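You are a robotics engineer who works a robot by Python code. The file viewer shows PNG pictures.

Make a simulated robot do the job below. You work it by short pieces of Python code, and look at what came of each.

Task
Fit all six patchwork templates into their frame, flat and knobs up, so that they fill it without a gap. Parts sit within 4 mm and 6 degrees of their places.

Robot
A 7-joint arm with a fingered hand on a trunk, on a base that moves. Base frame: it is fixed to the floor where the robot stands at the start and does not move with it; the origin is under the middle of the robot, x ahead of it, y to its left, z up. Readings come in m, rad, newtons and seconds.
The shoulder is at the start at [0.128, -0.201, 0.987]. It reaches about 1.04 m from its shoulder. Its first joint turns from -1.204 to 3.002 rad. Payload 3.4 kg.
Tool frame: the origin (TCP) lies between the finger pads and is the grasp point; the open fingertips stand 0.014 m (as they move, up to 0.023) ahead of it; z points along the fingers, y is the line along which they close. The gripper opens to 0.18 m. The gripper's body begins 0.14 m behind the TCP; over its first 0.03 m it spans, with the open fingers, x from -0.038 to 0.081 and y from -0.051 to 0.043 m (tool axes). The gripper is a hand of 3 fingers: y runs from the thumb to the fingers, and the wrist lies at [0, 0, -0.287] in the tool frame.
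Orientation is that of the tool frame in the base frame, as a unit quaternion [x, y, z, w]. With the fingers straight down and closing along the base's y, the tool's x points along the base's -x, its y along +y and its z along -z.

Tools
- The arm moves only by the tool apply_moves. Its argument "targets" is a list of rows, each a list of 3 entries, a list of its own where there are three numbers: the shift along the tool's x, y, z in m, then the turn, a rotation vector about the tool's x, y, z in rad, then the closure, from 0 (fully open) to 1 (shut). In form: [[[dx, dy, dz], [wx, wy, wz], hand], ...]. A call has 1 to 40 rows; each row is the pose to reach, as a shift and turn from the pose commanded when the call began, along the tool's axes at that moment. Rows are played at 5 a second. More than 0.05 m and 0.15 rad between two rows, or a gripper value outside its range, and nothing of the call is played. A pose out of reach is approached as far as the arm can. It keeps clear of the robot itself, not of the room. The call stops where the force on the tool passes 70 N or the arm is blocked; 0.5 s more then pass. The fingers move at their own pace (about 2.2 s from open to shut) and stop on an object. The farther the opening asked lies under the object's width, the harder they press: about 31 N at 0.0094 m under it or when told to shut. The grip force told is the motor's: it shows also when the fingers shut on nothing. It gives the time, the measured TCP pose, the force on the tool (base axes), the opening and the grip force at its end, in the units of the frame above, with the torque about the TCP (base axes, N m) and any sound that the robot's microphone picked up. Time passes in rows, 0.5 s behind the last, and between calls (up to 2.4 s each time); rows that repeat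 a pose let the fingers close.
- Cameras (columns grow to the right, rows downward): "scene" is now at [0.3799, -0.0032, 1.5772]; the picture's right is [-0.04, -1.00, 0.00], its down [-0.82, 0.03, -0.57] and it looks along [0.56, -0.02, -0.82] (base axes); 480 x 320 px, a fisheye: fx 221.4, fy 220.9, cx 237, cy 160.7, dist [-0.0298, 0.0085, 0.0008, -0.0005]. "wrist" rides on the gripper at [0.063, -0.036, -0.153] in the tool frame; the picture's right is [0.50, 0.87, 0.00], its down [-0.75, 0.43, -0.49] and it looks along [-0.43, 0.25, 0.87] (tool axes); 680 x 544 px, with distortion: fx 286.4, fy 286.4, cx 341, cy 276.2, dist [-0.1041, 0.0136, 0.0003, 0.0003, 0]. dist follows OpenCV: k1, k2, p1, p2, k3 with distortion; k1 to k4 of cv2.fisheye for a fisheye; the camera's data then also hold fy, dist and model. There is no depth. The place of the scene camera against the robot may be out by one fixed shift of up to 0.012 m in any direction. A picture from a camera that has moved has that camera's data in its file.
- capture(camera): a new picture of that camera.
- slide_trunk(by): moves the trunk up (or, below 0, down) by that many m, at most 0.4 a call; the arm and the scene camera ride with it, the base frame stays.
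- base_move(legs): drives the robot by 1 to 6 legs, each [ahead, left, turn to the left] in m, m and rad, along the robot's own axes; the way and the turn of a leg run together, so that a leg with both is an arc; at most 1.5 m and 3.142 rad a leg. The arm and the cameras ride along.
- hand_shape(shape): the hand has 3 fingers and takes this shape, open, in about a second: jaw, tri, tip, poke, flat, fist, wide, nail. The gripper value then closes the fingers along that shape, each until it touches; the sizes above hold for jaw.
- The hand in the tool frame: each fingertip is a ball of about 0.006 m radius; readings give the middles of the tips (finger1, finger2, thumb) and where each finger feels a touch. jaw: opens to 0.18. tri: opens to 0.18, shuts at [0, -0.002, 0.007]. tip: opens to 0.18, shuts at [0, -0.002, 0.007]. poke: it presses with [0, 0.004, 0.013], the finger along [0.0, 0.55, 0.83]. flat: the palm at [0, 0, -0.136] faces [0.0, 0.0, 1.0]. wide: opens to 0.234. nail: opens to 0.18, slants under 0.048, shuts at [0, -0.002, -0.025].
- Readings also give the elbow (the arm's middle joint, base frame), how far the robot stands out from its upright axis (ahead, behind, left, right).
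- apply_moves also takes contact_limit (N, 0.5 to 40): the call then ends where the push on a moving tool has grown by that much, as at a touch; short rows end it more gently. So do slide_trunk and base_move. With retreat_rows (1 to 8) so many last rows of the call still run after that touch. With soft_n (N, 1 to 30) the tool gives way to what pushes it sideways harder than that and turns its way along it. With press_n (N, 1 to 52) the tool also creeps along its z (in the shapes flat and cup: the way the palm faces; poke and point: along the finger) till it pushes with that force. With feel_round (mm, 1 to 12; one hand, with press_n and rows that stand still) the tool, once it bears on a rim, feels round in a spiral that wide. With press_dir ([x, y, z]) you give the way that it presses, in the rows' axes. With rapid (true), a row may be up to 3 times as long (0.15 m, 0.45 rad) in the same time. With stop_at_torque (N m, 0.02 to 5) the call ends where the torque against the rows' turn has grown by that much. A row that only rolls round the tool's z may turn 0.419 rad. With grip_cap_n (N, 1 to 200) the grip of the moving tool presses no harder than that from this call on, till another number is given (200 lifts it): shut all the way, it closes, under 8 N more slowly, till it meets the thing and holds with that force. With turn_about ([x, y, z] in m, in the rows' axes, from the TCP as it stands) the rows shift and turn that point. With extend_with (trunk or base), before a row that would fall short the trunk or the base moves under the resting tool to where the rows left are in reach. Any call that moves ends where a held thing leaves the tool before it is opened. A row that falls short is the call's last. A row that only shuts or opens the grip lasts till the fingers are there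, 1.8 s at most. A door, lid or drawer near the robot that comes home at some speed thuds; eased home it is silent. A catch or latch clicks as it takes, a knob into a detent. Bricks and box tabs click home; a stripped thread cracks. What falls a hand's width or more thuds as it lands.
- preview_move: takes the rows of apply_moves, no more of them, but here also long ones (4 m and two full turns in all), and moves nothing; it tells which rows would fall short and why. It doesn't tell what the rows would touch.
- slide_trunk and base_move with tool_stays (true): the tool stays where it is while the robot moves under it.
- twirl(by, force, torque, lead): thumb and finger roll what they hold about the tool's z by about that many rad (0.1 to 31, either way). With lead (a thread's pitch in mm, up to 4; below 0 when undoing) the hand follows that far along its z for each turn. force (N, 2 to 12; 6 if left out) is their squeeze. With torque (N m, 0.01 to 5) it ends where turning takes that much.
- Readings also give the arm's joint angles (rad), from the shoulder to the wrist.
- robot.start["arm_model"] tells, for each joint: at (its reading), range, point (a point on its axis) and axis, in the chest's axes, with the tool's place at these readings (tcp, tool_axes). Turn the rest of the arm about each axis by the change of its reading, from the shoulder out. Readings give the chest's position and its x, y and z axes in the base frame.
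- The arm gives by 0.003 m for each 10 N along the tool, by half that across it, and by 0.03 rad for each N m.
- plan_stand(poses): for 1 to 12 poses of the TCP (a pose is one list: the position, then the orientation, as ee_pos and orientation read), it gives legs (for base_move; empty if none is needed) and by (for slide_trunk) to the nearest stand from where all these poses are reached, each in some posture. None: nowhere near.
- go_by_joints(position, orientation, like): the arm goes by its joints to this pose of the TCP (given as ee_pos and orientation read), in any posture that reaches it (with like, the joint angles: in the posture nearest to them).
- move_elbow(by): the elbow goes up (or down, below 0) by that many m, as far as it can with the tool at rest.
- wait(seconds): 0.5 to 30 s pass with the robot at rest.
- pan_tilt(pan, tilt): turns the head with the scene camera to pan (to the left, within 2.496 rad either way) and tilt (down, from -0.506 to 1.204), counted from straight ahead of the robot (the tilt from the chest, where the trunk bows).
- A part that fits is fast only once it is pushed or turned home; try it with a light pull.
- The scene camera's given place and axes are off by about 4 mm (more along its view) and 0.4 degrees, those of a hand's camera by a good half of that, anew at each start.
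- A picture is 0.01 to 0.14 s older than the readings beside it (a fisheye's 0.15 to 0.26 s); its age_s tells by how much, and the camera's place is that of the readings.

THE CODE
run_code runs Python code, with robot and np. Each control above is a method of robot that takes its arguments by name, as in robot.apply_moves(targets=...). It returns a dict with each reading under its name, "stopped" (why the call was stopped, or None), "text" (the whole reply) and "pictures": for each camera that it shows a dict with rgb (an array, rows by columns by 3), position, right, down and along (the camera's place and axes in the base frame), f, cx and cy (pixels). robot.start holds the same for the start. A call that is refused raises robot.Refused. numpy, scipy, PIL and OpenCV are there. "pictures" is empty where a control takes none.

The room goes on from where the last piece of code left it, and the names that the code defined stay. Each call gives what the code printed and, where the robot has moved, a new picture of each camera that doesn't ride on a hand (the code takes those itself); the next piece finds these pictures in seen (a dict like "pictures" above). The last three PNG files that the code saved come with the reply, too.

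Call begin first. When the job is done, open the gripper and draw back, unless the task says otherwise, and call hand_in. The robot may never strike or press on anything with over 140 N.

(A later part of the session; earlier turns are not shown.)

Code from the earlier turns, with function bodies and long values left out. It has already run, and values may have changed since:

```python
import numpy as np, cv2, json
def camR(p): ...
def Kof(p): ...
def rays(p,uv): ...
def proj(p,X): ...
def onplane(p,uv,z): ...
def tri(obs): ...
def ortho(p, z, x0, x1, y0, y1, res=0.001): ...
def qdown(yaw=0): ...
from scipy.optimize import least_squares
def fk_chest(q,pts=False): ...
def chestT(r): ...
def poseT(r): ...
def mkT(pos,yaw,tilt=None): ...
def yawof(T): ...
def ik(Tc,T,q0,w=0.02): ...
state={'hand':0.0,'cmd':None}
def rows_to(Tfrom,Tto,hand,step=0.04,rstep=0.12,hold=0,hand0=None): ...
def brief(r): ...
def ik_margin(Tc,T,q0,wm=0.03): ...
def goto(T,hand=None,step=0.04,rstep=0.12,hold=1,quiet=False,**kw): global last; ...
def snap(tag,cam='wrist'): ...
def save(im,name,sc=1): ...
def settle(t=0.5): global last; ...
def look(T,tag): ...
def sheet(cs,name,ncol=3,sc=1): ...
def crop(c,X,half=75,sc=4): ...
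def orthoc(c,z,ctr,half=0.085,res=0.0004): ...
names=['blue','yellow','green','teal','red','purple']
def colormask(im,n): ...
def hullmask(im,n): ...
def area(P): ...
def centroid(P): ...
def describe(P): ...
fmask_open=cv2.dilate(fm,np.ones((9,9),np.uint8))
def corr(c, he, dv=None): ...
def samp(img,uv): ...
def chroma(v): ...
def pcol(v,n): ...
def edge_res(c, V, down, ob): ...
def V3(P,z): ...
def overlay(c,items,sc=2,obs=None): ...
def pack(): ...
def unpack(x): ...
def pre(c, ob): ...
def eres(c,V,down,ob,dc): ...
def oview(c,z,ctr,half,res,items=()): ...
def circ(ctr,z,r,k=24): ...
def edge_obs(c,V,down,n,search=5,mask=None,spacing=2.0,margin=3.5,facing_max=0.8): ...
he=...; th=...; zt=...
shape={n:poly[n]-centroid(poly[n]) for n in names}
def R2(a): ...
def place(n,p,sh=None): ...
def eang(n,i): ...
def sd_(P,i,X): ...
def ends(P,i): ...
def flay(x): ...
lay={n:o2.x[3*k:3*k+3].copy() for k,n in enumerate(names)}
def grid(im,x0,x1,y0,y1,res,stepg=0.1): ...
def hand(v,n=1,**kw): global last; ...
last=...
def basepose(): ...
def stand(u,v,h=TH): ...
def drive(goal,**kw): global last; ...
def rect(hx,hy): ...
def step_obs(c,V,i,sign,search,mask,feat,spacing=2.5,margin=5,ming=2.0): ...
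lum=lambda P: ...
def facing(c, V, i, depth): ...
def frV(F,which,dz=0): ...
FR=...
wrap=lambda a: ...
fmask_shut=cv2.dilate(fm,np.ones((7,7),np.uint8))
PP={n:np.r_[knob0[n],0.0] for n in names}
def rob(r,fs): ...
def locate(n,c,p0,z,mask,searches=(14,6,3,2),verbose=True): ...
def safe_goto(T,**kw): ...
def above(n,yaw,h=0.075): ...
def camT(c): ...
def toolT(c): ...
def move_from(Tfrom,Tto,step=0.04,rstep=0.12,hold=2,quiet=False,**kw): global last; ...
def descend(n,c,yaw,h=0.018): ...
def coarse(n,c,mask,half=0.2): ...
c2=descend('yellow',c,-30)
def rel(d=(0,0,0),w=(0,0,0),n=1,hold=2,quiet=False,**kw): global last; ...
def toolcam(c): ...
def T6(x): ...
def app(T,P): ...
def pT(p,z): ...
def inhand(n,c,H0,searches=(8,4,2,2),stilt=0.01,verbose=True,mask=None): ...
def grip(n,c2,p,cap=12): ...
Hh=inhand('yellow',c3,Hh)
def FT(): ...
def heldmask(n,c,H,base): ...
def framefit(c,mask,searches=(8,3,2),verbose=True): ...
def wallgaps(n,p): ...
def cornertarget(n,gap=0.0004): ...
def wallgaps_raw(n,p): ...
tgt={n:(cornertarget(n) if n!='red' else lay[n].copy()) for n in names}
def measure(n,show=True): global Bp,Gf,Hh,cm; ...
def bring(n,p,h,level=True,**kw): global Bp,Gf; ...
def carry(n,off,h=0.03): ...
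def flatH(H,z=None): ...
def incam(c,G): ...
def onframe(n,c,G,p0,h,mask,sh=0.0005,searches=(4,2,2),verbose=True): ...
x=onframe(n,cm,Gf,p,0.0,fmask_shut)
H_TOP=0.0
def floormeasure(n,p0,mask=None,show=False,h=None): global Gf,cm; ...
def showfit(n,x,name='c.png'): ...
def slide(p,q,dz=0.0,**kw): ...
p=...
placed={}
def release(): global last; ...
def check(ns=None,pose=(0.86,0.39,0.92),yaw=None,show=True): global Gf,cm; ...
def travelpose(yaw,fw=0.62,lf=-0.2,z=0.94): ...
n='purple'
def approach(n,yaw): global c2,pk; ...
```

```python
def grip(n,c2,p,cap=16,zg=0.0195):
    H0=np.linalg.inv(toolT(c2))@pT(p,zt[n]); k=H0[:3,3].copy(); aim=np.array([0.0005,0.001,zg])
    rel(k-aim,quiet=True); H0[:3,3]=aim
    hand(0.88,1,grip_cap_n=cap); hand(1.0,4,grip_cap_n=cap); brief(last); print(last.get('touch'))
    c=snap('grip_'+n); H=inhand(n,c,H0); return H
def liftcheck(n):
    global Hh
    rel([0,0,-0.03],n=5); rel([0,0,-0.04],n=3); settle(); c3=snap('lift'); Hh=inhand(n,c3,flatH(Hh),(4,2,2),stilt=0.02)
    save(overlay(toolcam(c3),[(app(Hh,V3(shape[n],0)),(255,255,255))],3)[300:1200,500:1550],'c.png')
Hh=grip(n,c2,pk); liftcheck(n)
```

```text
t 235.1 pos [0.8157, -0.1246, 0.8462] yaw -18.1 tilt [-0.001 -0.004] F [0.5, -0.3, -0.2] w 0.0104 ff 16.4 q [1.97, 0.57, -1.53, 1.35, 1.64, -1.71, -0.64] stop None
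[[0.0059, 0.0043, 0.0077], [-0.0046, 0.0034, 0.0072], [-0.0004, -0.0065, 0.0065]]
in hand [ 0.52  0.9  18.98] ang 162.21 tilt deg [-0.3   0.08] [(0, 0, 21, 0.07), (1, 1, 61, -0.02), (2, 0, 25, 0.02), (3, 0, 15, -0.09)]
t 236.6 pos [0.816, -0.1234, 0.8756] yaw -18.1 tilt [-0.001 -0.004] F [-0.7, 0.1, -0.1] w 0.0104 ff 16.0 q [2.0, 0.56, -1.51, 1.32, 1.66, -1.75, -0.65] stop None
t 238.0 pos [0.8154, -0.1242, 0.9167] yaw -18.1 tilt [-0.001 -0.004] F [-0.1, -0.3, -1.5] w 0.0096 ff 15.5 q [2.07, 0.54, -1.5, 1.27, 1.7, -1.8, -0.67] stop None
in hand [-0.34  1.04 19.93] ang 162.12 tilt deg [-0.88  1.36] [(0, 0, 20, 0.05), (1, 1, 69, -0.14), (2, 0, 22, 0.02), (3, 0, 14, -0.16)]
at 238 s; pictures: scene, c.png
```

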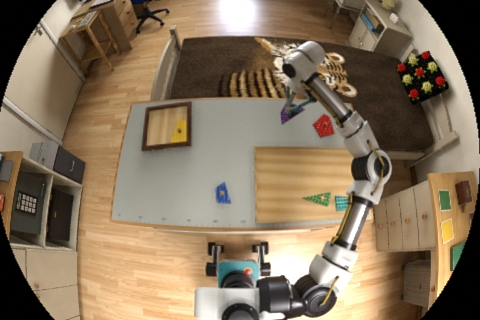

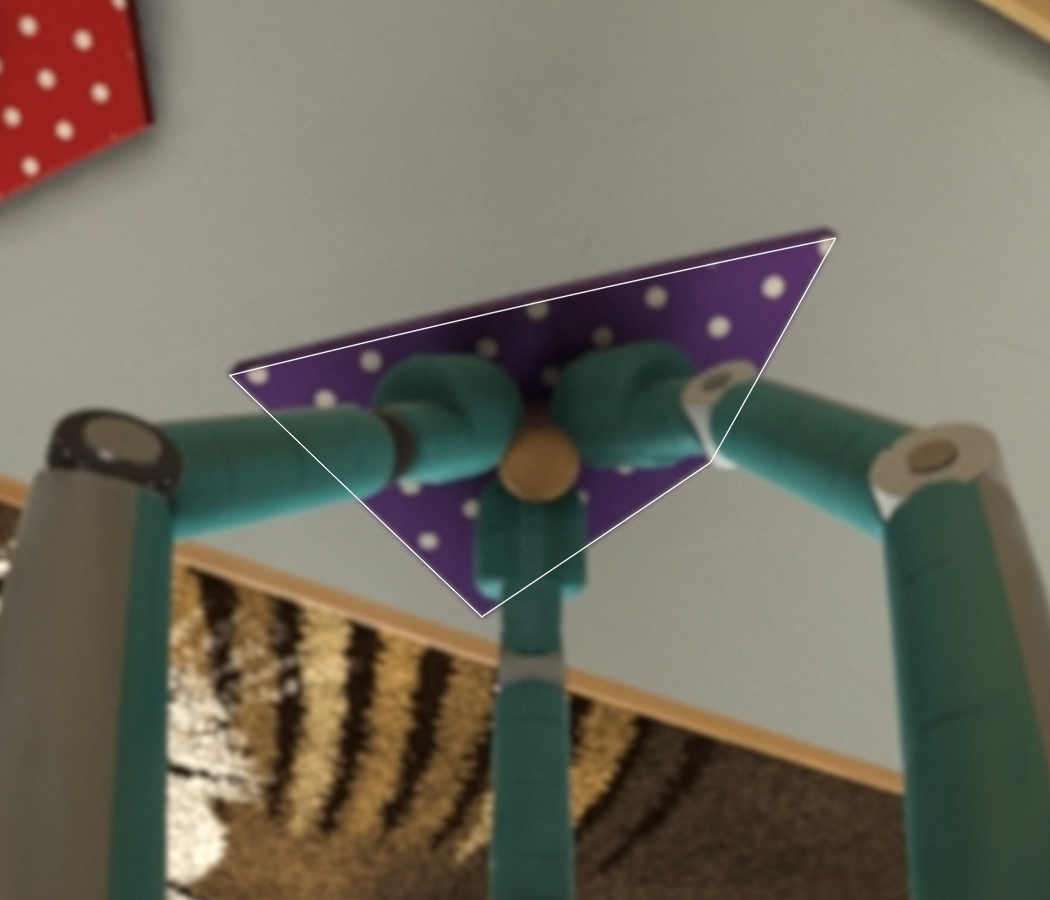

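```python
from scipy.optimize import minimize
GC=np.array([0.00055,0.001])
def inhand(n,c,H0,searches=(8,4,2,2),stilt=0.015,verbose=True,mask=None):
    if mask is None: mask=fmask_shut
    H0=flatH(H0); ct=toolcam(c); S=V3(shape[n],0); x=np.zeros(6); sg=np.array([.004,.004,.002,stilt,stilt,.2])
    for s_ in searches:
        H=H0@T6(x); ob=edge_obs(ct,app(H,S),-th*H[:3,2],n,s_,mask,spacing=1.5); dc=pre(c,ob); fs=max(0.3,s_/5)
        def g(x):
            H=H0@T6(x); gc=H[:2,3]+H[:2,2]*(H[2,3]-0.007)
            return np.r_[rob(eres(ct,app(H,S),-th*H[:3,2],ob,dc)*np.where(ob[:,1]>0,0.3,1),fs),x/sg*0.7,(gc-GC)/0.0004*0.7]
        o=least_squares(g,x,x_scale=sg); x=o.x
    H=H0@T6(x)
    if verbose:
        r_=eres(ct,app(H,S),-th*H[:3,2],ob,dc)
        print('in hand',np.round(H[:3,3]*1000,2),'ang %.2f'%np.degrees(np.arctan2(H[1,0],H[0,0])),'tilt deg',np.round(np.degrees(H[:2,2]),2),[(e,int(ob[ob[:,0]==e,1][0]),int((ob[:,0]==e).sum()),round(float(np.median(r_[ob[:,0]==e])),2)) for e in range(5) if (ob[:,0]==e).any()])
    return H
def polysep(P,Q):
    return max(max(sd_(P,i,Q).min() for i in range(len(P))),max(sd_(Q,i,P).min() for i in range(len(Q))))
def clear(n,p,detail=False):
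    P=place(n,p); hx,hy=FR['i']
    d={'-y':P[:,1].min()+hy,'+x':hx-P[:,0].max(),'+y':hy-P[:,1].max(),'-x':P[:,0].min()+hx}
    for m in placed:
        if m!=n: d[m]=polysep(P,place(m,placed[m]))
    if detail: return {k:round(v*1000,2) for k,v in d.items() if v<0.008}
    return min(d.values())
def bestdrop(n,cap=0.0025):
    f_=lambda d:-min(clear(n,tgt[n]+np.r_[d/1000,0]),cap)*1000+0.02*np.linalg.norm(d)
    o=min((minimize(f_,np.array(d0,float),method='Nelder-Mead',options=dict(initial_simplex=np.array(d0)+np.array([[0,0],[1,0],[0,1.]]))) for d0 in([0,0],[-1,-1],[1,-1],[-1,1])),key=lambda o:o.fun)
    q=tgt[n]+np.r_[o.x/1000,0]; print('drop at',np.round(o.x,2),clear(n,q,True)); return q
def carry(n,q,h=0.025):
    Tt=FT()@pT(q,h)@np.linalg.inv(flatH(Hh)); print('yaw',np.degrees(yawof(Tt)))
    Tm=Tt.copy(); Tm[2,3]=0.92; safe_goto(Tm,step=0.03,rstep=0.1); safe_goto(Tt,step=0.012)
def servo(n,q,h,iters=4,tol=0.0003,atol=0.3):
    for k in range(iters):
        bring(n,q,h,level=False,step=0.004,contact_limit=3,quiet=True)
        if last['stopped']: print('STOP',last['stopped'])
        p=measure(n); e=p-q; e[2]=wrap(e[2]); print('  -> err',np.round(e*[1000,1000,57.3],2),clear(n,p,True))
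        if last['stopped'] or (np.abs(e[:2]).max()<tol and abs(np.degrees(e[2]))<atol): break
    return p
safe_goto(travelpose(-50,z=0.93))
drive(stand(0.072,0.66,basepose()[2]))
q=bestdrop(n); carry(n,q); p=measure(n)
p=servo(n,q,0.009)
```

```text
t 240.4 pos [0.6768, -0.0962, 0.9281] yaw -49.8 tilt [0.002 0.004] F [0.2, -0.5, -0.8] w 0.01 ff 16.3 q [2.12, 0.83, -1.48, 1.87, 1.85, -1.8, 0.22] stop None
t 243.6 pos [0.7532, 0.3525, 0.931] yaw -49.4 tilt [ 0.    -0.004] F [1.1, 1.0, -0.7] w 0.0096 ff 15.9 q [2.12, 0.82, -1.48, 1.87, 1.85, -1.8, 0.22] stop None
base [ 0.173   0.6491 -0.159 ] u,v [0.068 0.668]
drop at [-0.6   0.58] {'-y': np.float64(0.92), '+x': np.float64(0.92), 'yellow': np.float64(0.92)}
yaw -73.720740985811
t 245.8 pos [0.9303, 0.3315, 0.9188] yaw -73.7 tilt [0.002 0.006] F [-0.2, -0.2, -0.2] w 0.0097 ff 16.1 q [2.05, 0.39, -1.52, 1.02, 1.68, -1.78, 0.2] stop None
t 247.4 pos [0.9298, 0.3385, 0.8829] yaw -73.7 tilt [0.001 0.002] F [-0.3, 0.6, 0.3] w 0.0097 ff 15.9 q [2.01, 0.41, -1.55, 1.09, 1.67, -1.72, 0.24] stop None
in hand [ 0.41  0.96 18.08] ang 161.92 tilt deg [0.13 0.17] [(0, 0, 20, 0.01), (1, 1, 78, 0.05), (2, 0, 22, -0.01), (3, 0, 16, -0.02)]
frame shift [0.09 0.07 0.19] [0.07 0.1  0.02] [(0, 73, -0.01), (1, 69, 0.02), (2, 64, 0.0), (3, 43, -0.06)]
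piece in frame: off target mm/deg [-2.83  1.7   0.19] top over rim 26.31 tilt [-0.01  0.13] walls {0: [1.86, 2.27], 1: [3.17, 3.23]}
in hand [ 0.54  0.83 17.76] ang 162.51 tilt deg [0.04 0.25] [(0, 0, 20, 0.0), (1, 1, 71, 0.09), (2, 0, 22, 0.01), (3, 0, 14, 0.0)]
frame shift [ 1.26 -1.28  0.85] [0.11 0.21 0.05] [(0, 105, -0.04), (1, 81, 0.08), (2, 59, 0.0), (3, 39, 0.06)]
piece in frame: off target mm/deg [-1.27  1.29 -0.41] top over rim 9.80 tilt [0.02 0.26] walls {0: [1.98, 1.53], 1: [2.05, 1.41]}
  -> err [-0.67  0.71 -0.41] {'-y': np.float64(1.53), '+x': np.float64(1.41), 'yellow': np.float64(-0.34)}
in hand [ 0.57  0.79 17.8 ] ang 162.57 tilt deg [0.11 0.16] [(0, 0, 20, 0.0), (1, 1, 68, 0.09), (2, 0, 22, 0.01), (3, 0, 14, 0.07)]
frame shift [ 1.12 -0.45  1.74] [0.17 0.15 0.02] [(0, 106, -0.03), (1, 81, 0.07), (2, 58, 0.02), (3, 40, -0.0)]
piece in frame: off target mm/deg [-0.51  0.23 -0.45] top over rim 8.44 tilt [-0.15  0.18] walls {0: [0.96, 0.45], 1: [1.32, 0.63]}
  -> err [ 0.09 -0.35 -0.45] {'-y': np.float64(0.45), '+x': np.float64(0.63), 'yellow': np.float64(0.76)}
in hand [ 0.82  0.99 17.86] ang 162.43 tilt deg [-0.12 -0.37] [(0, 0, 20, -0.03), (1, 1, 85, 0.11), (2, 0, 20, -0.03), (3, 0, 15, 0.09)]
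frame shift [1.35 0.1  0.15] [0.15 0.11 0.15] [(0, 106, -0.03), (1, 80, 0.07), (2, 60, 0.01), (3, 40, -0.02)]
piece in frame: off target mm/deg [-0.83  1.5   0.19] top over rim 8.89 tilt [-0.52 -0.25] walls {0: [1.67, 2.08], 1: [1.17, 1.23]}
  -> err [-0.23  0.92  0.19] {'-y': np.float64(1.67), '+x': np.float64(1.17), 'yellow': np.float64(0.38)}
in hand [ 0.82  0.95 17.84] ang 162.44 tilt deg [-0.14 -0.29] [(0, 0, 20, -0.01), (1, 1, 76, 0.11), (2, 0, 22, 0.01), (3, 0, 16, 0.1)]
frame shift [-0.11 -0.93 -0.07] [0.15 0.22 0.11] [(0, 106, -0.05), (1, 81, 0.09), (2, 59, -0.01), (3, 39, 0.01)]
piece in frame: off target mm/deg [-0.28  0.51  0.18] top over rim 9.34 tilt [-0.35 -0.26] walls {0: [0.68, 1.07], 1: [0.63, 0.68]}
  -> err [ 0.32 -0.08  0.18] {'-y': np.float64(0.68), '+x': np.float64(0.63), 'yellow': np.float64(1.3)}
at 254 s; pictures: scene, c.png
```

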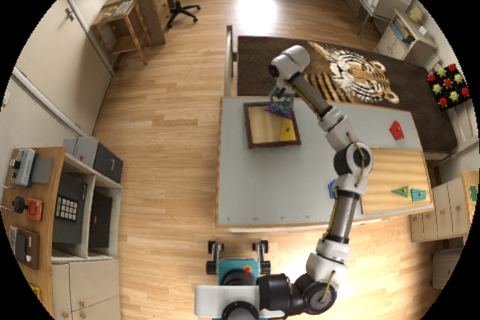

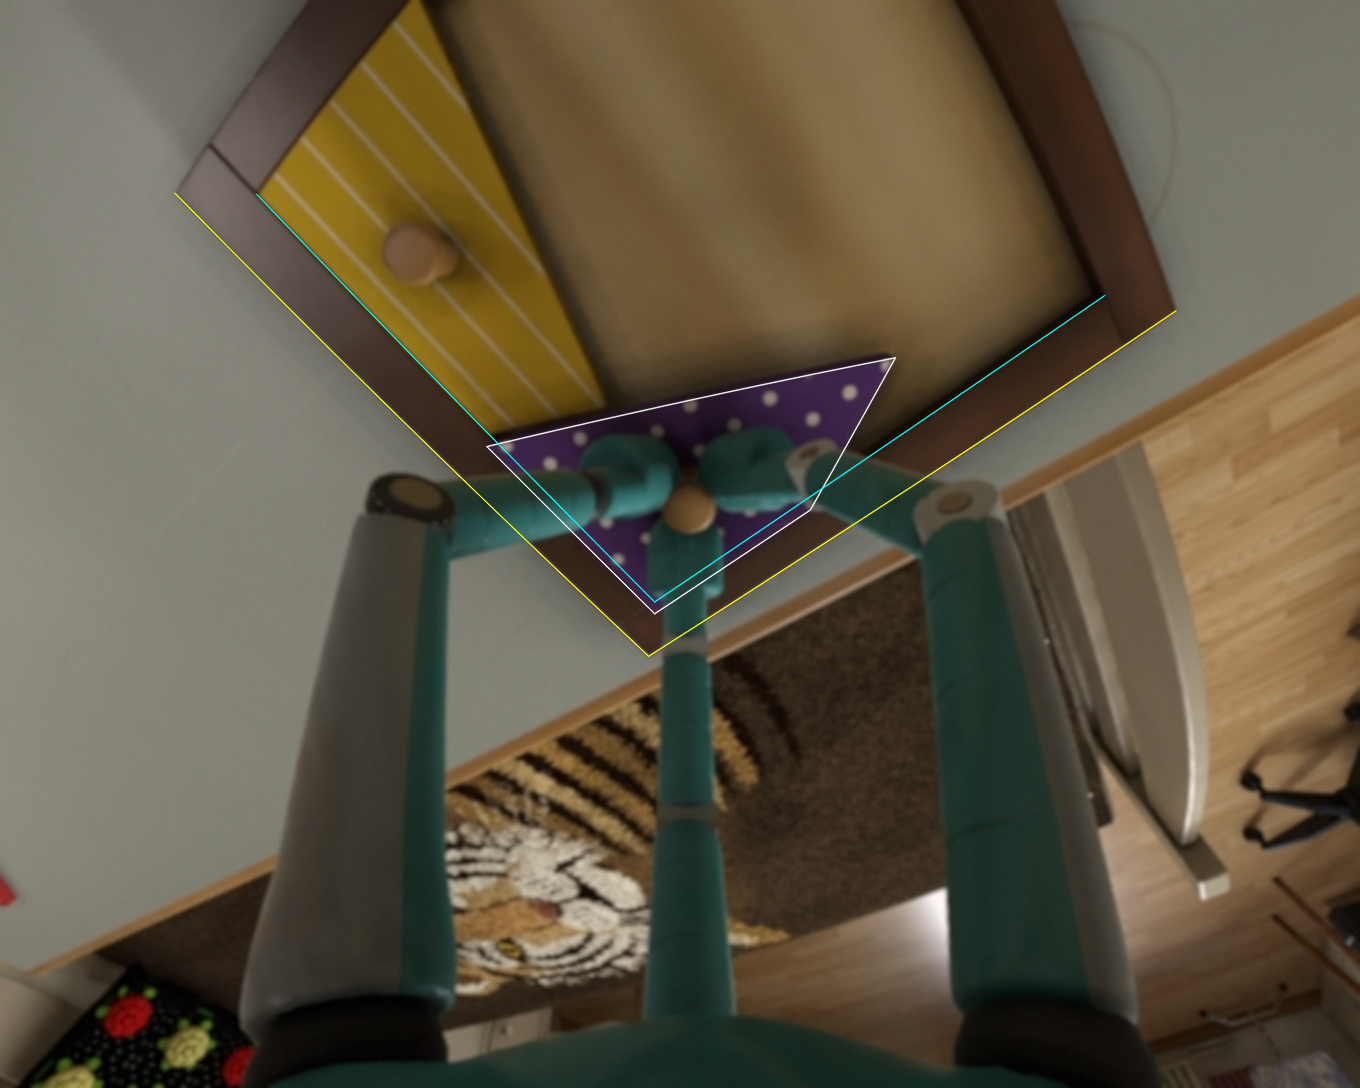

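```python
def lower(n,p,q,lim=2.5):
    pp=np.r_[q[:2],p[2]]
    bring(n,pp,-0.003,level=False,step=0.0008,contact_limit=lim); p=measure(n); print(clear(n,p,True),last['mean force']); return p
p=lower(n,p,q)
```

```text
t 257.7 pos [0.9307, 0.3372, 0.8556] yaw -73.2 tilt [0.001 0.002] F [1.4, 0.7, 2.4] w 0.0094 ff 16.0 q [1.97, 0.42, -1.55, 1.1, 1.64, -1.69, 0.23] stop stopped in row 16: the force on the tool changed by as much as was asked; the commanded pose now lies on the row's line, as far along as the tool got
in hand [ 0.55  1.   18.  ] ang 162.32 tilt deg [-0.15  0.21] [(0, 0, 20, 0.04), (1, 1, 68, 0.04), (2, 0, 20, 0.02), (3, 0, 16, -0.06)]
frame shift [ 0.93  0.55 -0.32] [0.14 0.19 0.09] [(0, 104, -0.04), (1, 81, 0.08), (2, 57, 0.0), (3, 38, 0.01)]
piece in frame: off target mm/deg [-0.83  0.33  0.29] top over rim 0.26 tilt [0.07 0.02] walls {0: [0.4, 0.95], 1: [1.11, 1.28]}
{'-y': np.float64(0.4), '+x': np.float64(1.11), 'yellow': np.float64(0.92)} [0.68, -0.17, 1.74]
at 258 s; pictures: scene, c.png
```

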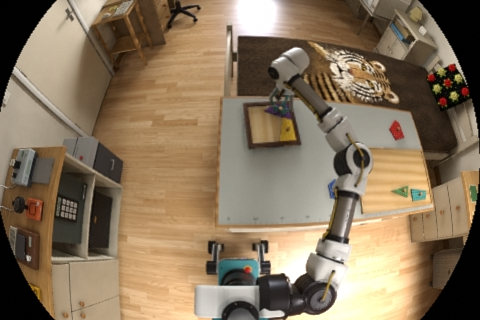

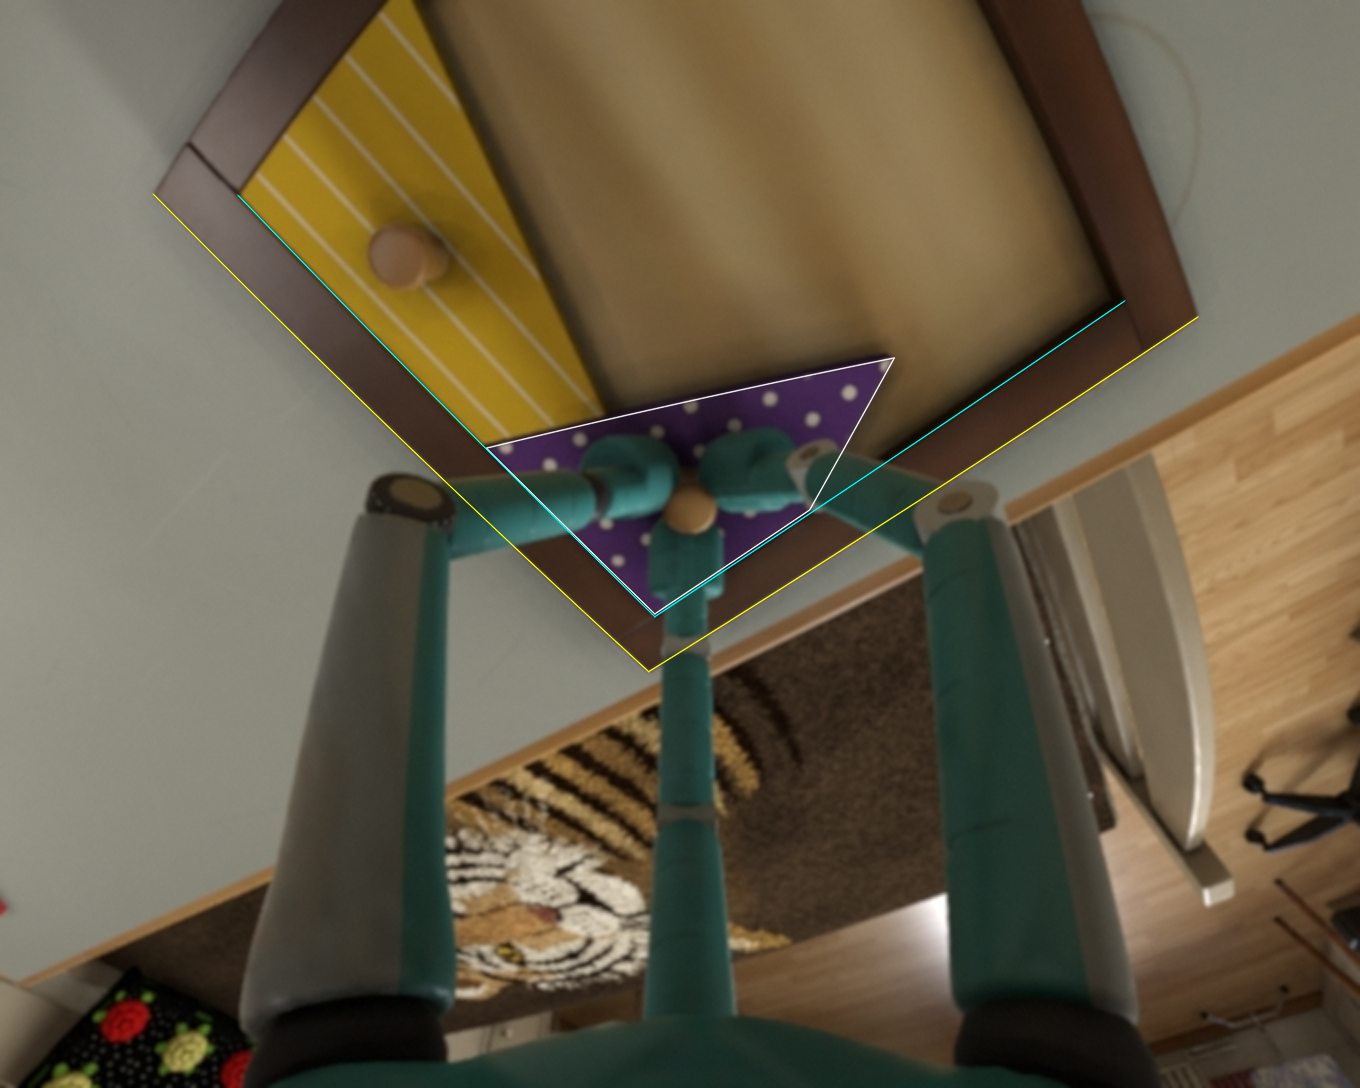

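```python
for m in names:
    if m!='red': tgt[m]=cornertarget(m,0.0001)
def snug(n,p,iters=4):
    for k in range(iters):
        e=p-tgt[n]; e[2]=wrap(e[2])
        if k>0 and (np.abs(e[:2]).max()<0.0003 and abs(e[2])<0.006): break
        qq=tgt[n].copy()
        if abs(e[2])<0.012: qq[2]=p[2]
        slide(p,qq,contact_limit=3.5); p=floormeasure(n,tgt[n],show=True)
        if np.hypot(*last['mean force'][:2])>2.5: break
    return p
p=snug(n,p)
```

```text
t 259.2 pos [0.9325, 0.3352, 0.8562] yaw -73.2 tilt [-0.     0.003] F [-1.9, 2.8, 1.2] w 0.0099 ff 15.7 q [1.96, 0.42, -1.55, 1.09, 1.64, -1.7, 0.22] stop None
frame shift [ 0.55 -0.79 -0.4 ] [0.11 0.19 0.1 ] [(0, 105, -0.04), (1, 79, 0.07), (2, 57, -0.02), (3, 37, 0.07)]
purple off [-0.4   0.22 -0.02] h 0.05 walls {0: [0.27, 0.37], 1: [0.59, 0.41]} [(0, 0, 20, 0.06), (1, 1, 71, 0.25), (2, 0, 19, 0.03), (3, 0, 14, -0.05)]
   force [-1.04, 2.25, 1.12]
t 260.5 pos [0.9325, 0.3352, 0.8562] yaw -73.2 tilt [-0.     0.003] F [-1.2, 2.1, 0.6] w 0.0099 ff 16.1 q [1.96, 0.42, -1.55, 1.09, 1.64, -1.7, 0.22] stop None
frame shift [ 0.51 -0.78 -0.44] [0.12 0.18 0.11] [(0, 105, -0.05), (1, 79, 0.07), (2, 57, -0.01), (3, 37, 0.05)]
purple off [-0.35  0.24  0.03] h 0.05 walls {0: [0.25, 0.42], 1: [0.51, 0.38]} [(0, 0, 20, 0.05), (1, 1, 72, 0.21), (2, 0, 19, 0.04), (3, 0, 15, -0.03)]
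   force [-1.26, 2.1, 1.23]
t 261.9 pos [0.9325, 0.3352, 0.8562] yaw -73.2 tilt [-0.     0.003] F [-0.8, 1.9, 1.1] w 0.0099 ff 16.6 q [1.96, 0.42, -1.55, 1.09, 1.64, -1.7, 0.22] stop None
frame shift [ 0.56 -0.76 -0.45] [0.12 0.19 0.11] [(0, 105, -0.03), (1, 79, 0.08), (2, 57, -0.01), (3, 37, 0.02)]
purple off [-0.19  0.31  0.16] h 0.04 walls {0: [0.2, 0.56], 1: [0.26, 0.28]} [(0, 0, 20, 0.06), (1, 1, 81, 0.2), (2, 0, 20, 0.03), (3, 0, 15, -0.04)]
   force [-1.32, 1.99, 1.47]
t 263.1 pos [0.9333, 0.336, 0.8569] yaw -73.2 tilt [-0.     0.003] F [-2.4, 2.9, 0.7] w 0.0097 ff 15.9 q [1.96, 0.41, -1.55, 1.08, 1.64, -1.7, 0.22] stop None
frame shift [ 1.13 -0.67 -0.48] [0.13 0.18 0.04] [(0, 105, -0.05), (1, 80, 0.07), (2, 56, -0.01), (3, 36, -0.0)]
purple off [0.46 0.24 0.2 ] h 0.06 walls {0: [0.1, 0.52], 1: [-0.42, -0.35]} [(0, 0, 20, 0.01), (1, 1, 69, 0.27), (2, 0, 20, 0.08), (3, 0, 15, 0.09)]
   force [-1.63, 3.3, 1.09]
at 264 s; pictures: scene, c.png
```

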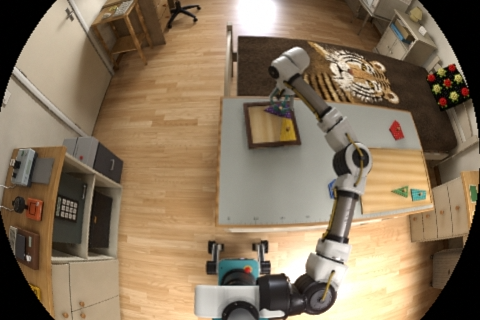

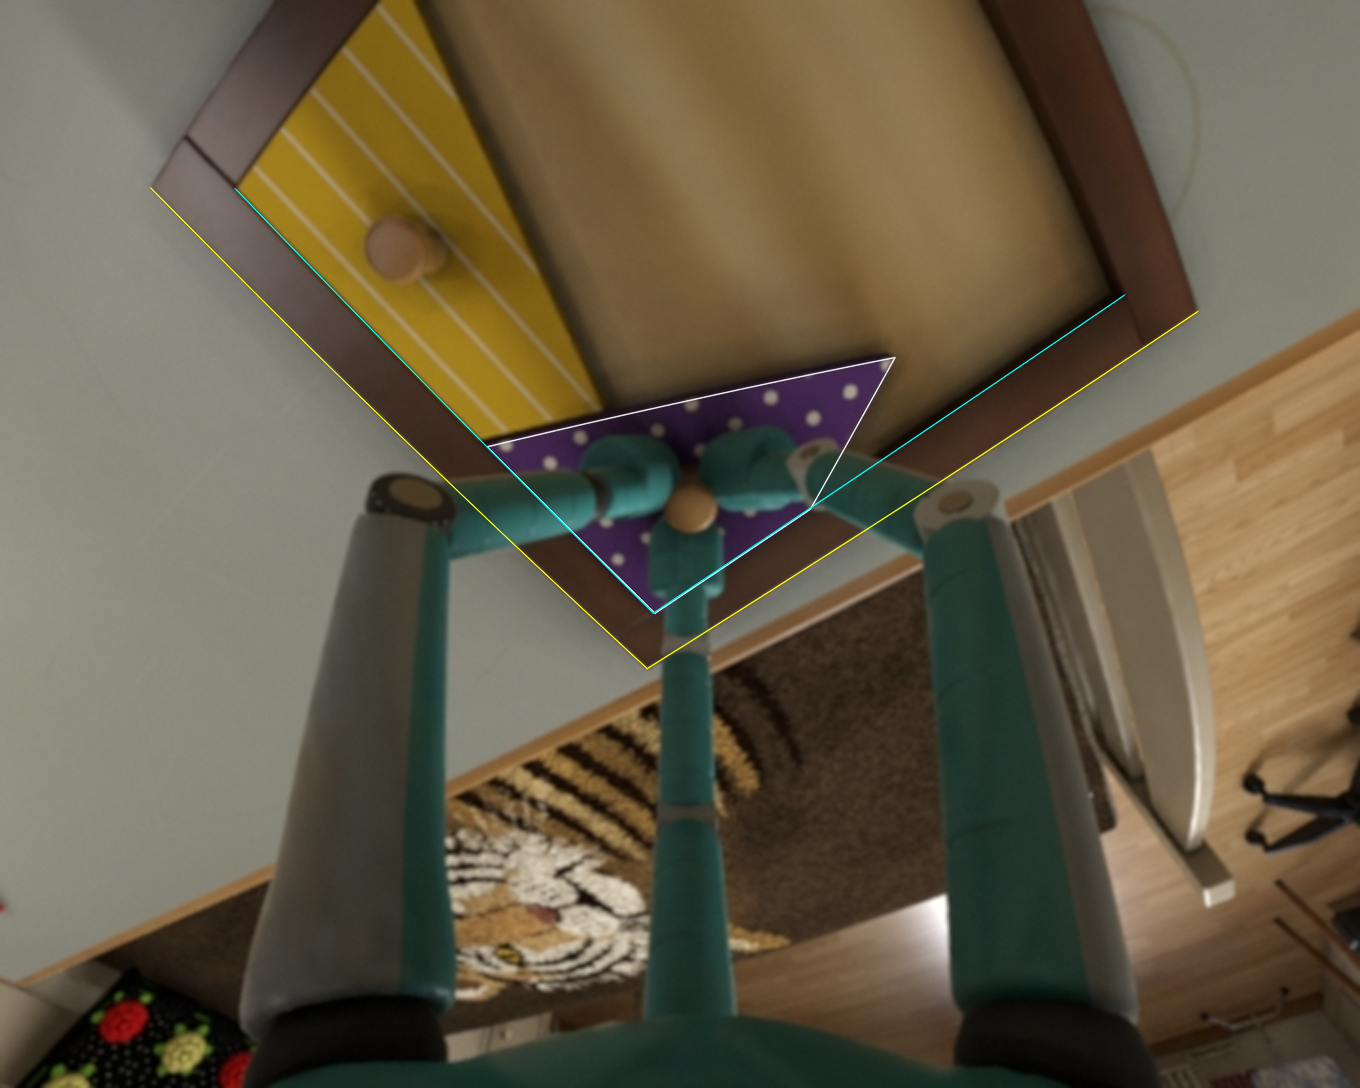

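```python
placed[n]=p; release(); check(pose=(0.88,0.37,0.92),yaw=-60)
```

```text
t 265.8 pos [0.933, 0.3346, 0.8552] yaw -73.2 tilt [0.001 0.002] F [-0.4, 0.2, 0.1] w 0.0369 ff 0.1 q [1.96, 0.41, -1.55, 1.08, 1.64, -1.7, 0.22] stop None
t 267.6 pos [0.9335, 0.3339, 0.886] yaw -73.2 tilt [0.001 0.002] F [0.1, 0.3, 0.0] w 0.0369 ff 0.0 q [2.0, 0.4, -1.53, 1.04, 1.65, -1.74, 0.2] stop None
frame shift [-0.01  0.01 -0.98] [ 0.02  0.03 -0.02] [(0, 109, 0.02), (1, 136, -0.02), (2, 76, 0.03), (3, 116, -0.02)]
yellow off [ 0.48 -0.    0.04] h 0.22 walls {0: [0.08, 0.12], 3: [0.53, 0.61]} [(0, 0, 16, -0.08), (1, 1, 85, 0.65), (2, 0, 40, 0.0), (3, 0, 74, 0.07)]
purple off [0.67 0.12 0.2 ] h 0.03 walls {0: [-0.02, 0.4], 1: [-0.63, -0.56]} [(0, 0, 28, 0.04), (1, 1, 69, 0.15), (2, 0, 37, 0.01), (3, 0, 38, -0.03)]
at 271 s; pictures: scene, c.png
```

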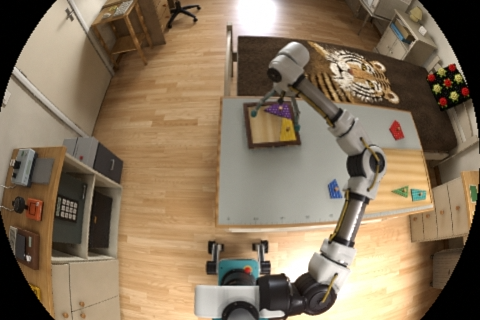

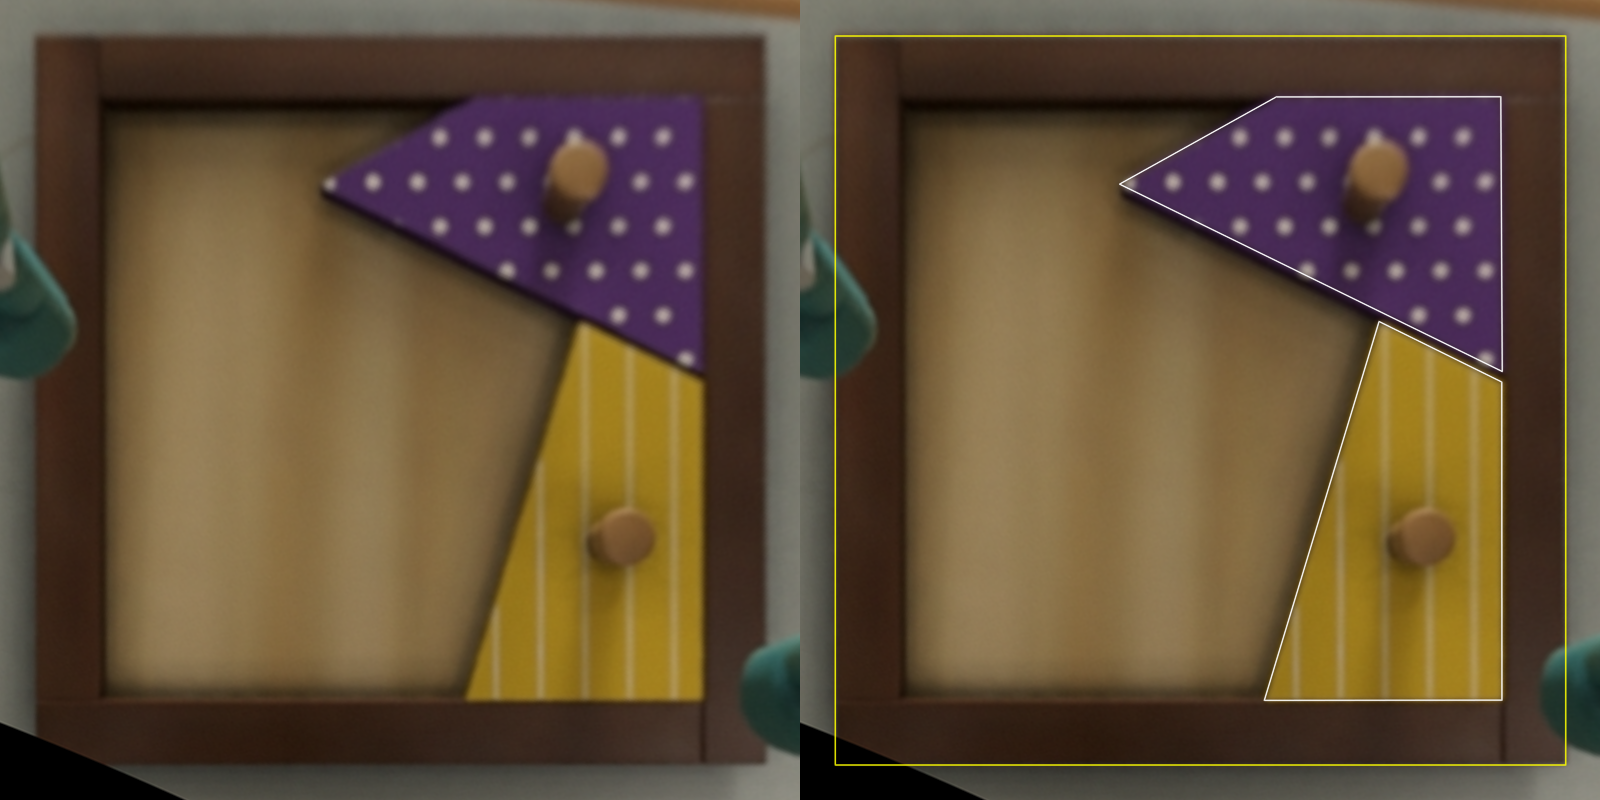

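```python
def multiview(views,ns=None,verbose=True,free_tilt=True):
    ns=ns or list(placed); Gs=[framefit(c,fmask_open,verbose=False) for c in views]; cfs=[incam(c,G) for c,G in zip(views,Gs)]; res={}
    for m in ns:
        S=V3(shape[m],0); B0=pT(placed[m],H_TOP); x=np.zeros(6); sg=np.array([.01,.01,.005,.05,.05,.2])
        if not free_tilt: sg[3:5]=1e-4
        for s_ in (4,2,2):
            B=B0@T6(x); obs=[]
            for c,cf in zip(views,cfs):
                ob=edge_obs(cf,app(B,S),-th*B[:3,2],m,s_,fmask_open,spacing=1.5); ob=ob[ob[:,1]==0]
                if len(ob)>3: obs.append((cf,ob,pre(c,ob)))
            def g(x):
                B=B0@T6(x); return np.r_[rob(np.concatenate([eres(cf,app(B,S),-th*B[:3,2],ob,dc) for cf,ob,dc in obs]),max(0.3,s_/5)),x/sg]
            o=least_squares(g,x,x_scale=[.001,.001,.001,.01,.01,.01]); x=o.x
        B=B0@T6(x); p=np.r_[B[:2,3],np.arctan2(B[1,0],B[0,0])]; res[m]=(p,B)
        if verbose: print(m,'off layout',np.round(np.r_[(p[:2]-lay[m][:2])*1000,np.degrees(wrap(p[2]-lay[m][2]))],2),'h %.2f'%(B[2,3]*1000),'tilt',np.round(np.degrees(B[:2,2]),2),'corner h',np.round(app(B,S)[:,2]*1000,1),'walls',wallgaps(m,p),'n',len(o.fun),'med %.2f'%np.median(np.abs(o.fun)))
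    return res,cfs
views=[cm]
for (x_,y_,z_,yw) in [(0.92,0.38,0.92,-150),(0.88,0.33,0.92,50),(0.80,0.37,0.92,-20)]:
    safe_goto(mkT([x_,y_,z_],np.radians(yw)),hold=2,quiet=True); settle(); views.append(snap('mv'))
res,cfs=multiview(views)
sheet([oview(cf,0,(0,0),0.12,0.0004,[]) for cf in cfs],'c.png',2)
```

```text
Traceback (most recent call last):
  File "code46", line 20, in <module>
    safe_goto(mkT([x_,y_,z_],np.radians(yw)),hold=2,quiet=True); settle(); views.append(snap('mv'))
    ~~~~~~~~~^^^^^^^^^^^^^^^^^^^^^^^^^^^^^^^^^^^^^^^^^^^^^^^^^^
  File "code29", line 20, in safe_goto
    if 'would fall short' in pv: raise RuntimeError(pv)
                                 ^^^^^^^^^^^^^^^^^^^^^^
RuntimeError: would fall short: row 15, 16, 17, 18, 19, 20, 21, 22, 23, 24 (row 15: joint 3, 7 at its end (1 is at the shoulder); short by 0.002 m and 0.07 rad; another posture of the arm reaches the last pose; with extend_with the robot looks for a place from which the rows are in reach)
fingertips at the last pose, as now bent (base frame): [[0.789, 0.297, 0.912], [0.897, 0.425, 0.913], [0.953, 0.268, 0.913]]
at 275 s; pictures: scene
```

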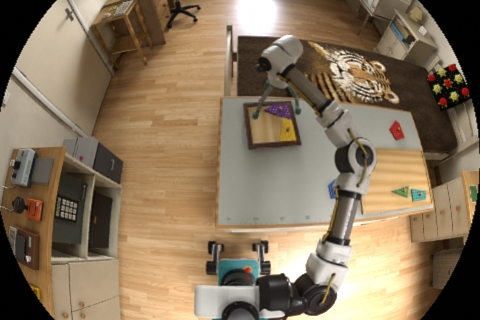

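```python
def uyaw(T): return wrap(yawof(T)+np.radians(45))-np.radians(45)
_safe=safe_goto
def safe_goto(T,**kw):
    A=poseT(last); y0,y1=uyaw(A),uyaw(T)
    if abs(y1-y0)>np.radians(150):
        k2=dict(kw); k2['hold']=0; k2['quiet']=True
        _safe(mkT((A[:3,3]+T[:3,3])/2,(y0+y1)/2),**k2)
    return _safe(T,**kw)
for (x_,y_,z_,yw) in [(0.80,0.37,0.92,-20),(0.88,0.33,0.92,50)]:
    safe_goto(mkT([x_,y_,z_],np.radians(yw)),hold=2,quiet=True); settle(); views.append(snap('mv'))
res,cfs=multiview(views)
sheet([oview(cf,0,(0,0),0.12,0.0004,[]) for cf in cfs],'c.png',2)
```

```text
yellow off layout [-0.57 -0.59  0.12] h 0.06 tilt [-0.38 -0.33] corner h [ 0.2  0.5 -0.  -0.4] walls {0: [0.01, 0.03], 3: [0.27, 0.34]} n 465 med 0.14
purple off layout [ 0.75  0.31 -0.16] h 0.92 tilt [0.11 0.86] corner h [ 0.5 -0.2  1.6  1.5] walls {0: [1.03, 0.9], 1: [0.28, -0.1]} n 452 med 0.16
at 283 s; pictures: scene, c.png
```

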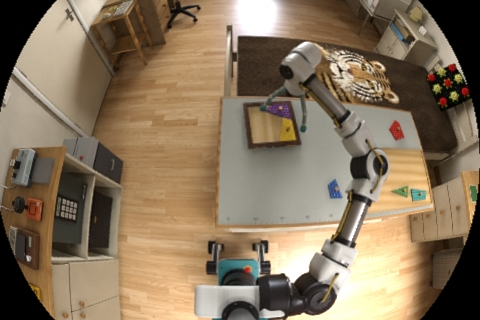

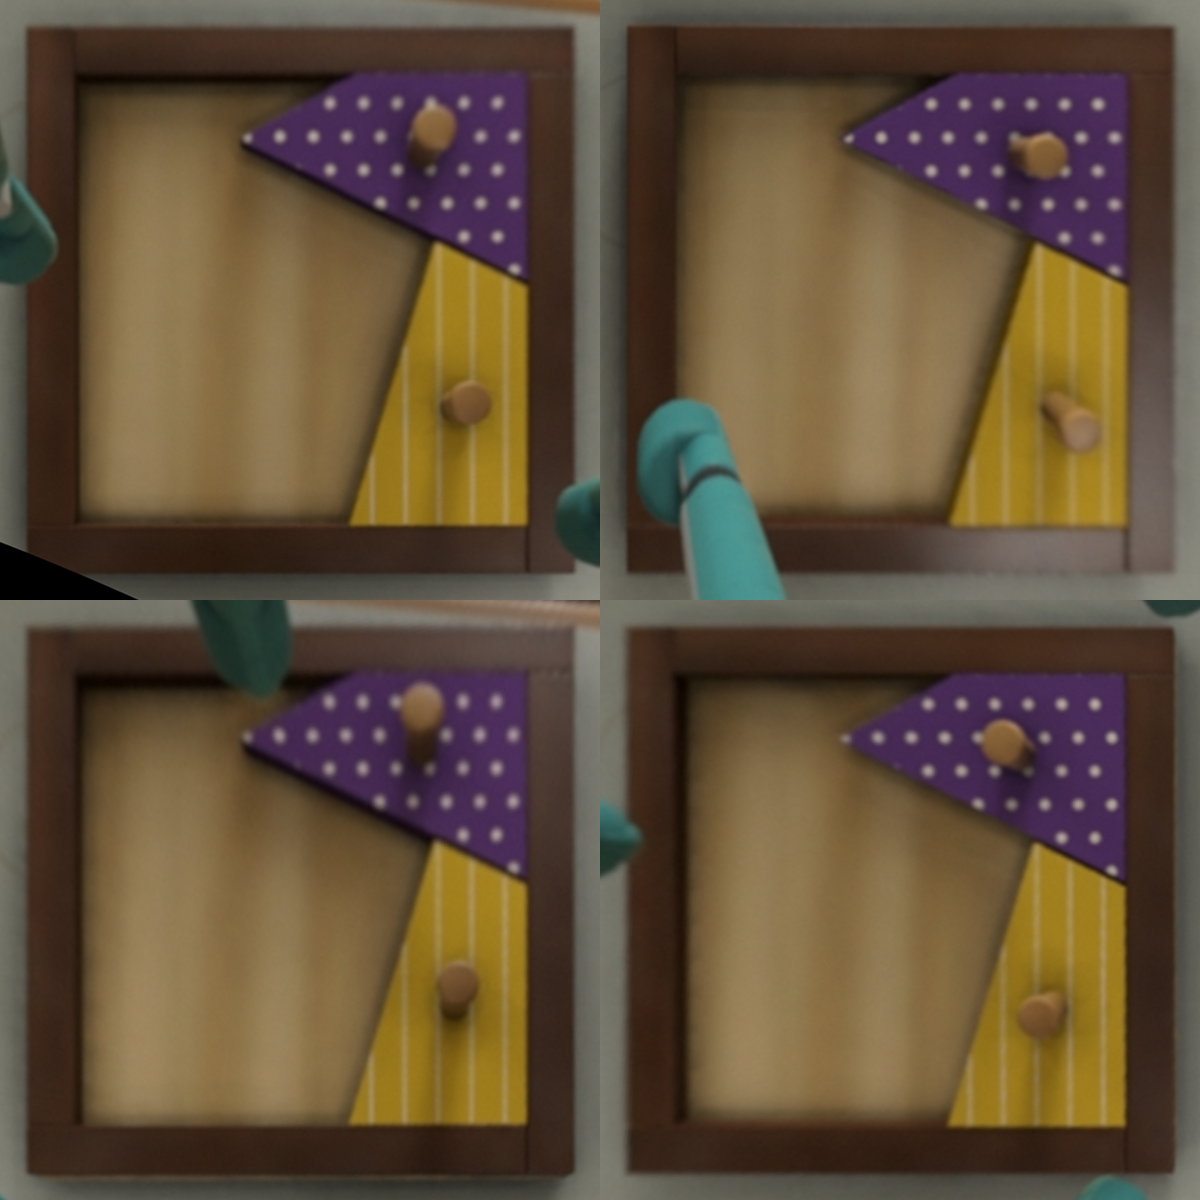

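```python
res,cfs=multiview(views,free_tilt=False)
for m in res: placed[m]=res[m][0]
H_TOP=0.0005
n='teal'
safe_goto(travelpose(65,0.55,-0.2))
drive(stand(-0.04,0.08,basepose()[2]))
approach(n,65)
```

```text
yellow off layout [-0.48 -0.54  0.09] h 0.05 tilt [-0. -0.] corner h [0. 0. 0. 0.] walls {0: [0.07, 0.06], 3: [0.37, 0.41]} n 465 med 0.14
purple off layout [ 0.76  0.05 -0.  ] h 0.86 tilt [-0.  0.] corner h [0.9 0.9 0.9 0.9] walls {0: [0.63, 0.73], 1: [0.16, -0.04]} n 450 med 0.20
t 284.9 pos [0.6835, 0.3636, 0.9395] yaw 65.0 tilt [ 0.001 -0.002] F [-0.5, -0.1, 0.1] w 0.1797 ff 0.0 q [2.14, 0.92, -1.43, 2.1, 1.94, -1.81, -1.63] stop None
t 288.4 pos [0.4836, -0.1909, 0.9401] yaw 64.8 tilt [ 0.    -0.004] F [0.7, -0.1, 0.8] w 0.1797 ff 0.1 q [2.15, 0.91, -1.43, 2.09, 1.94, -1.81, -1.62] stop None
base [-0.0262  0.0887 -0.164 ] u,v [-0.04   0.083]
t 290.3 pos [0.4136, -0.2885, 0.9016] yaw 64.8 tilt [-0.002 -0.001] F [-0.4, 0.5, -0.3] w 0.1797 ff 0.0 q [2.08, 1.23, -1.4, 2.27, 1.9, -1.83, -1.78] stop None
teal at [ 0.4127 -0.284 ] ang -0.03 dz 0.0001 n 101 med 0.04 edges [37 11 39 14]
coarse [ 0.4127 -0.2843] 0.0 1.0 area 0.99
t 294.4 pos [0.4128, -0.2833, 0.8779] yaw 65.4 tilt [-0.001  0.002] F [-0.6, 0.1, 0.2] w 0.0388 ff 0.1 q [2.05, 1.24, -1.45, 2.3, 1.85, -1.77, -1.78] stop None
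t 296.0 pos [0.4124, -0.2818, 0.853] yaw 65.4 tilt [-0.001  0.002] F [0.5, 0.1, 0.8] w 0.0388 ff 0.0 q [2.0, 1.25, -1.47, 2.32, 1.79, -1.73, -1.78] stop None
[[0.0228, 0.0129, 0.0075], [-0.0226, 0.0134, 0.0077], [-0.0004, -0.0261, 0.0084]] [0.2, 0.8, -0.1] []
teal at [ 0.411  -0.2849] ang 0.02 dz 0.0001 n 53 med 0.07 edges [ 9 13 25  6]
knob in tool [ 0.0009 -0.0011  0.0204]
at 297 s; pictures: scene, c.png
```

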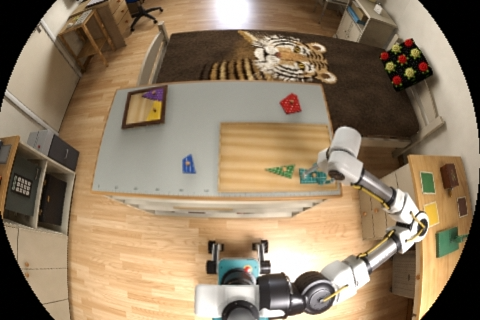

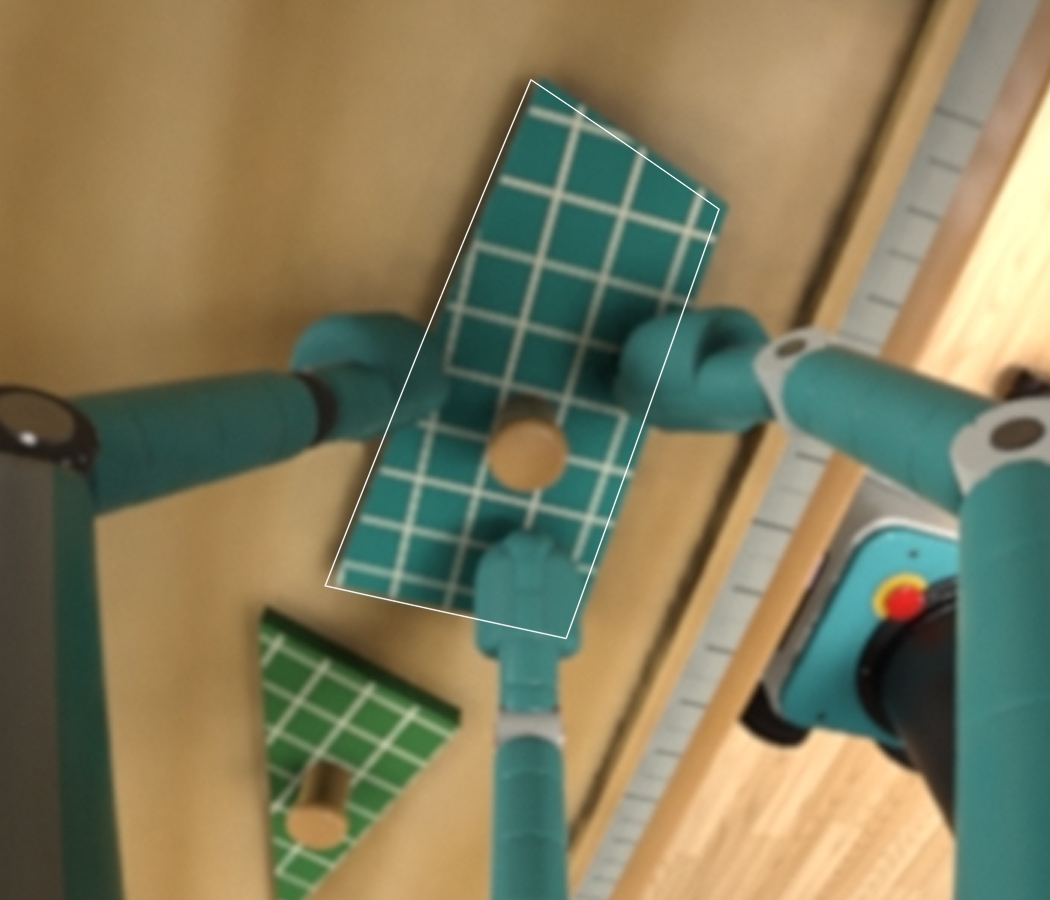

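```python
Hh=grip(n,c2,pk); liftcheck(n)
```

```text
t 299.9 pos [0.4135, -0.2829, 0.8526] yaw 65.4 tilt [-0.001  0.002] F [-0.3, -0.1, -0.2] w 0.0093 ff 10.9 q [2.0, 1.25, -1.47, 2.32, 1.79, -1.73, -1.78] stop None
[[0.0064, 0.004, 0.007], [-0.0061, 0.0037, 0.0077], [-0.0003, -0.0055, 0.0058]]
in hand [ 0.27  1.22 18.46] ang -113.96 tilt deg [0.11 0.13] [(0, 0, 24, 0.01), (1, 0, 21, -0.03), (2, 0, 37, -0.03), (3, 0, 15, 0.06)]
t 301.4 pos [0.4142, -0.2844, 0.8839] yaw 65.4 tilt [-0.001  0.002] F [-0.2, 0.6, -0.8] w 0.0092 ff 11.3 q [2.04, 1.23, -1.43, 2.29, 1.86, -1.78, -1.78] stop None
t 302.6 pos [0.4151, -0.2854, 0.9221] yaw 65.4 tilt [-0.001  0.002] F [-0.2, -0.5, 0.3] w 0.0092 ff 11.3 q [2.1, 1.21, -1.37, 2.24, 1.94, -1.86, -1.77] stop None
in hand [ 0.28  1.45 19.12] ang -114.27 tilt deg [ 0.37 -0.54] [(0, 0, 24, 0.0), (1, 0, 20, 0.01), (2, 0, 26, -0.03), (3, 0, 10, -0.16)]
at 303 s; pictures: scene, c.png
```

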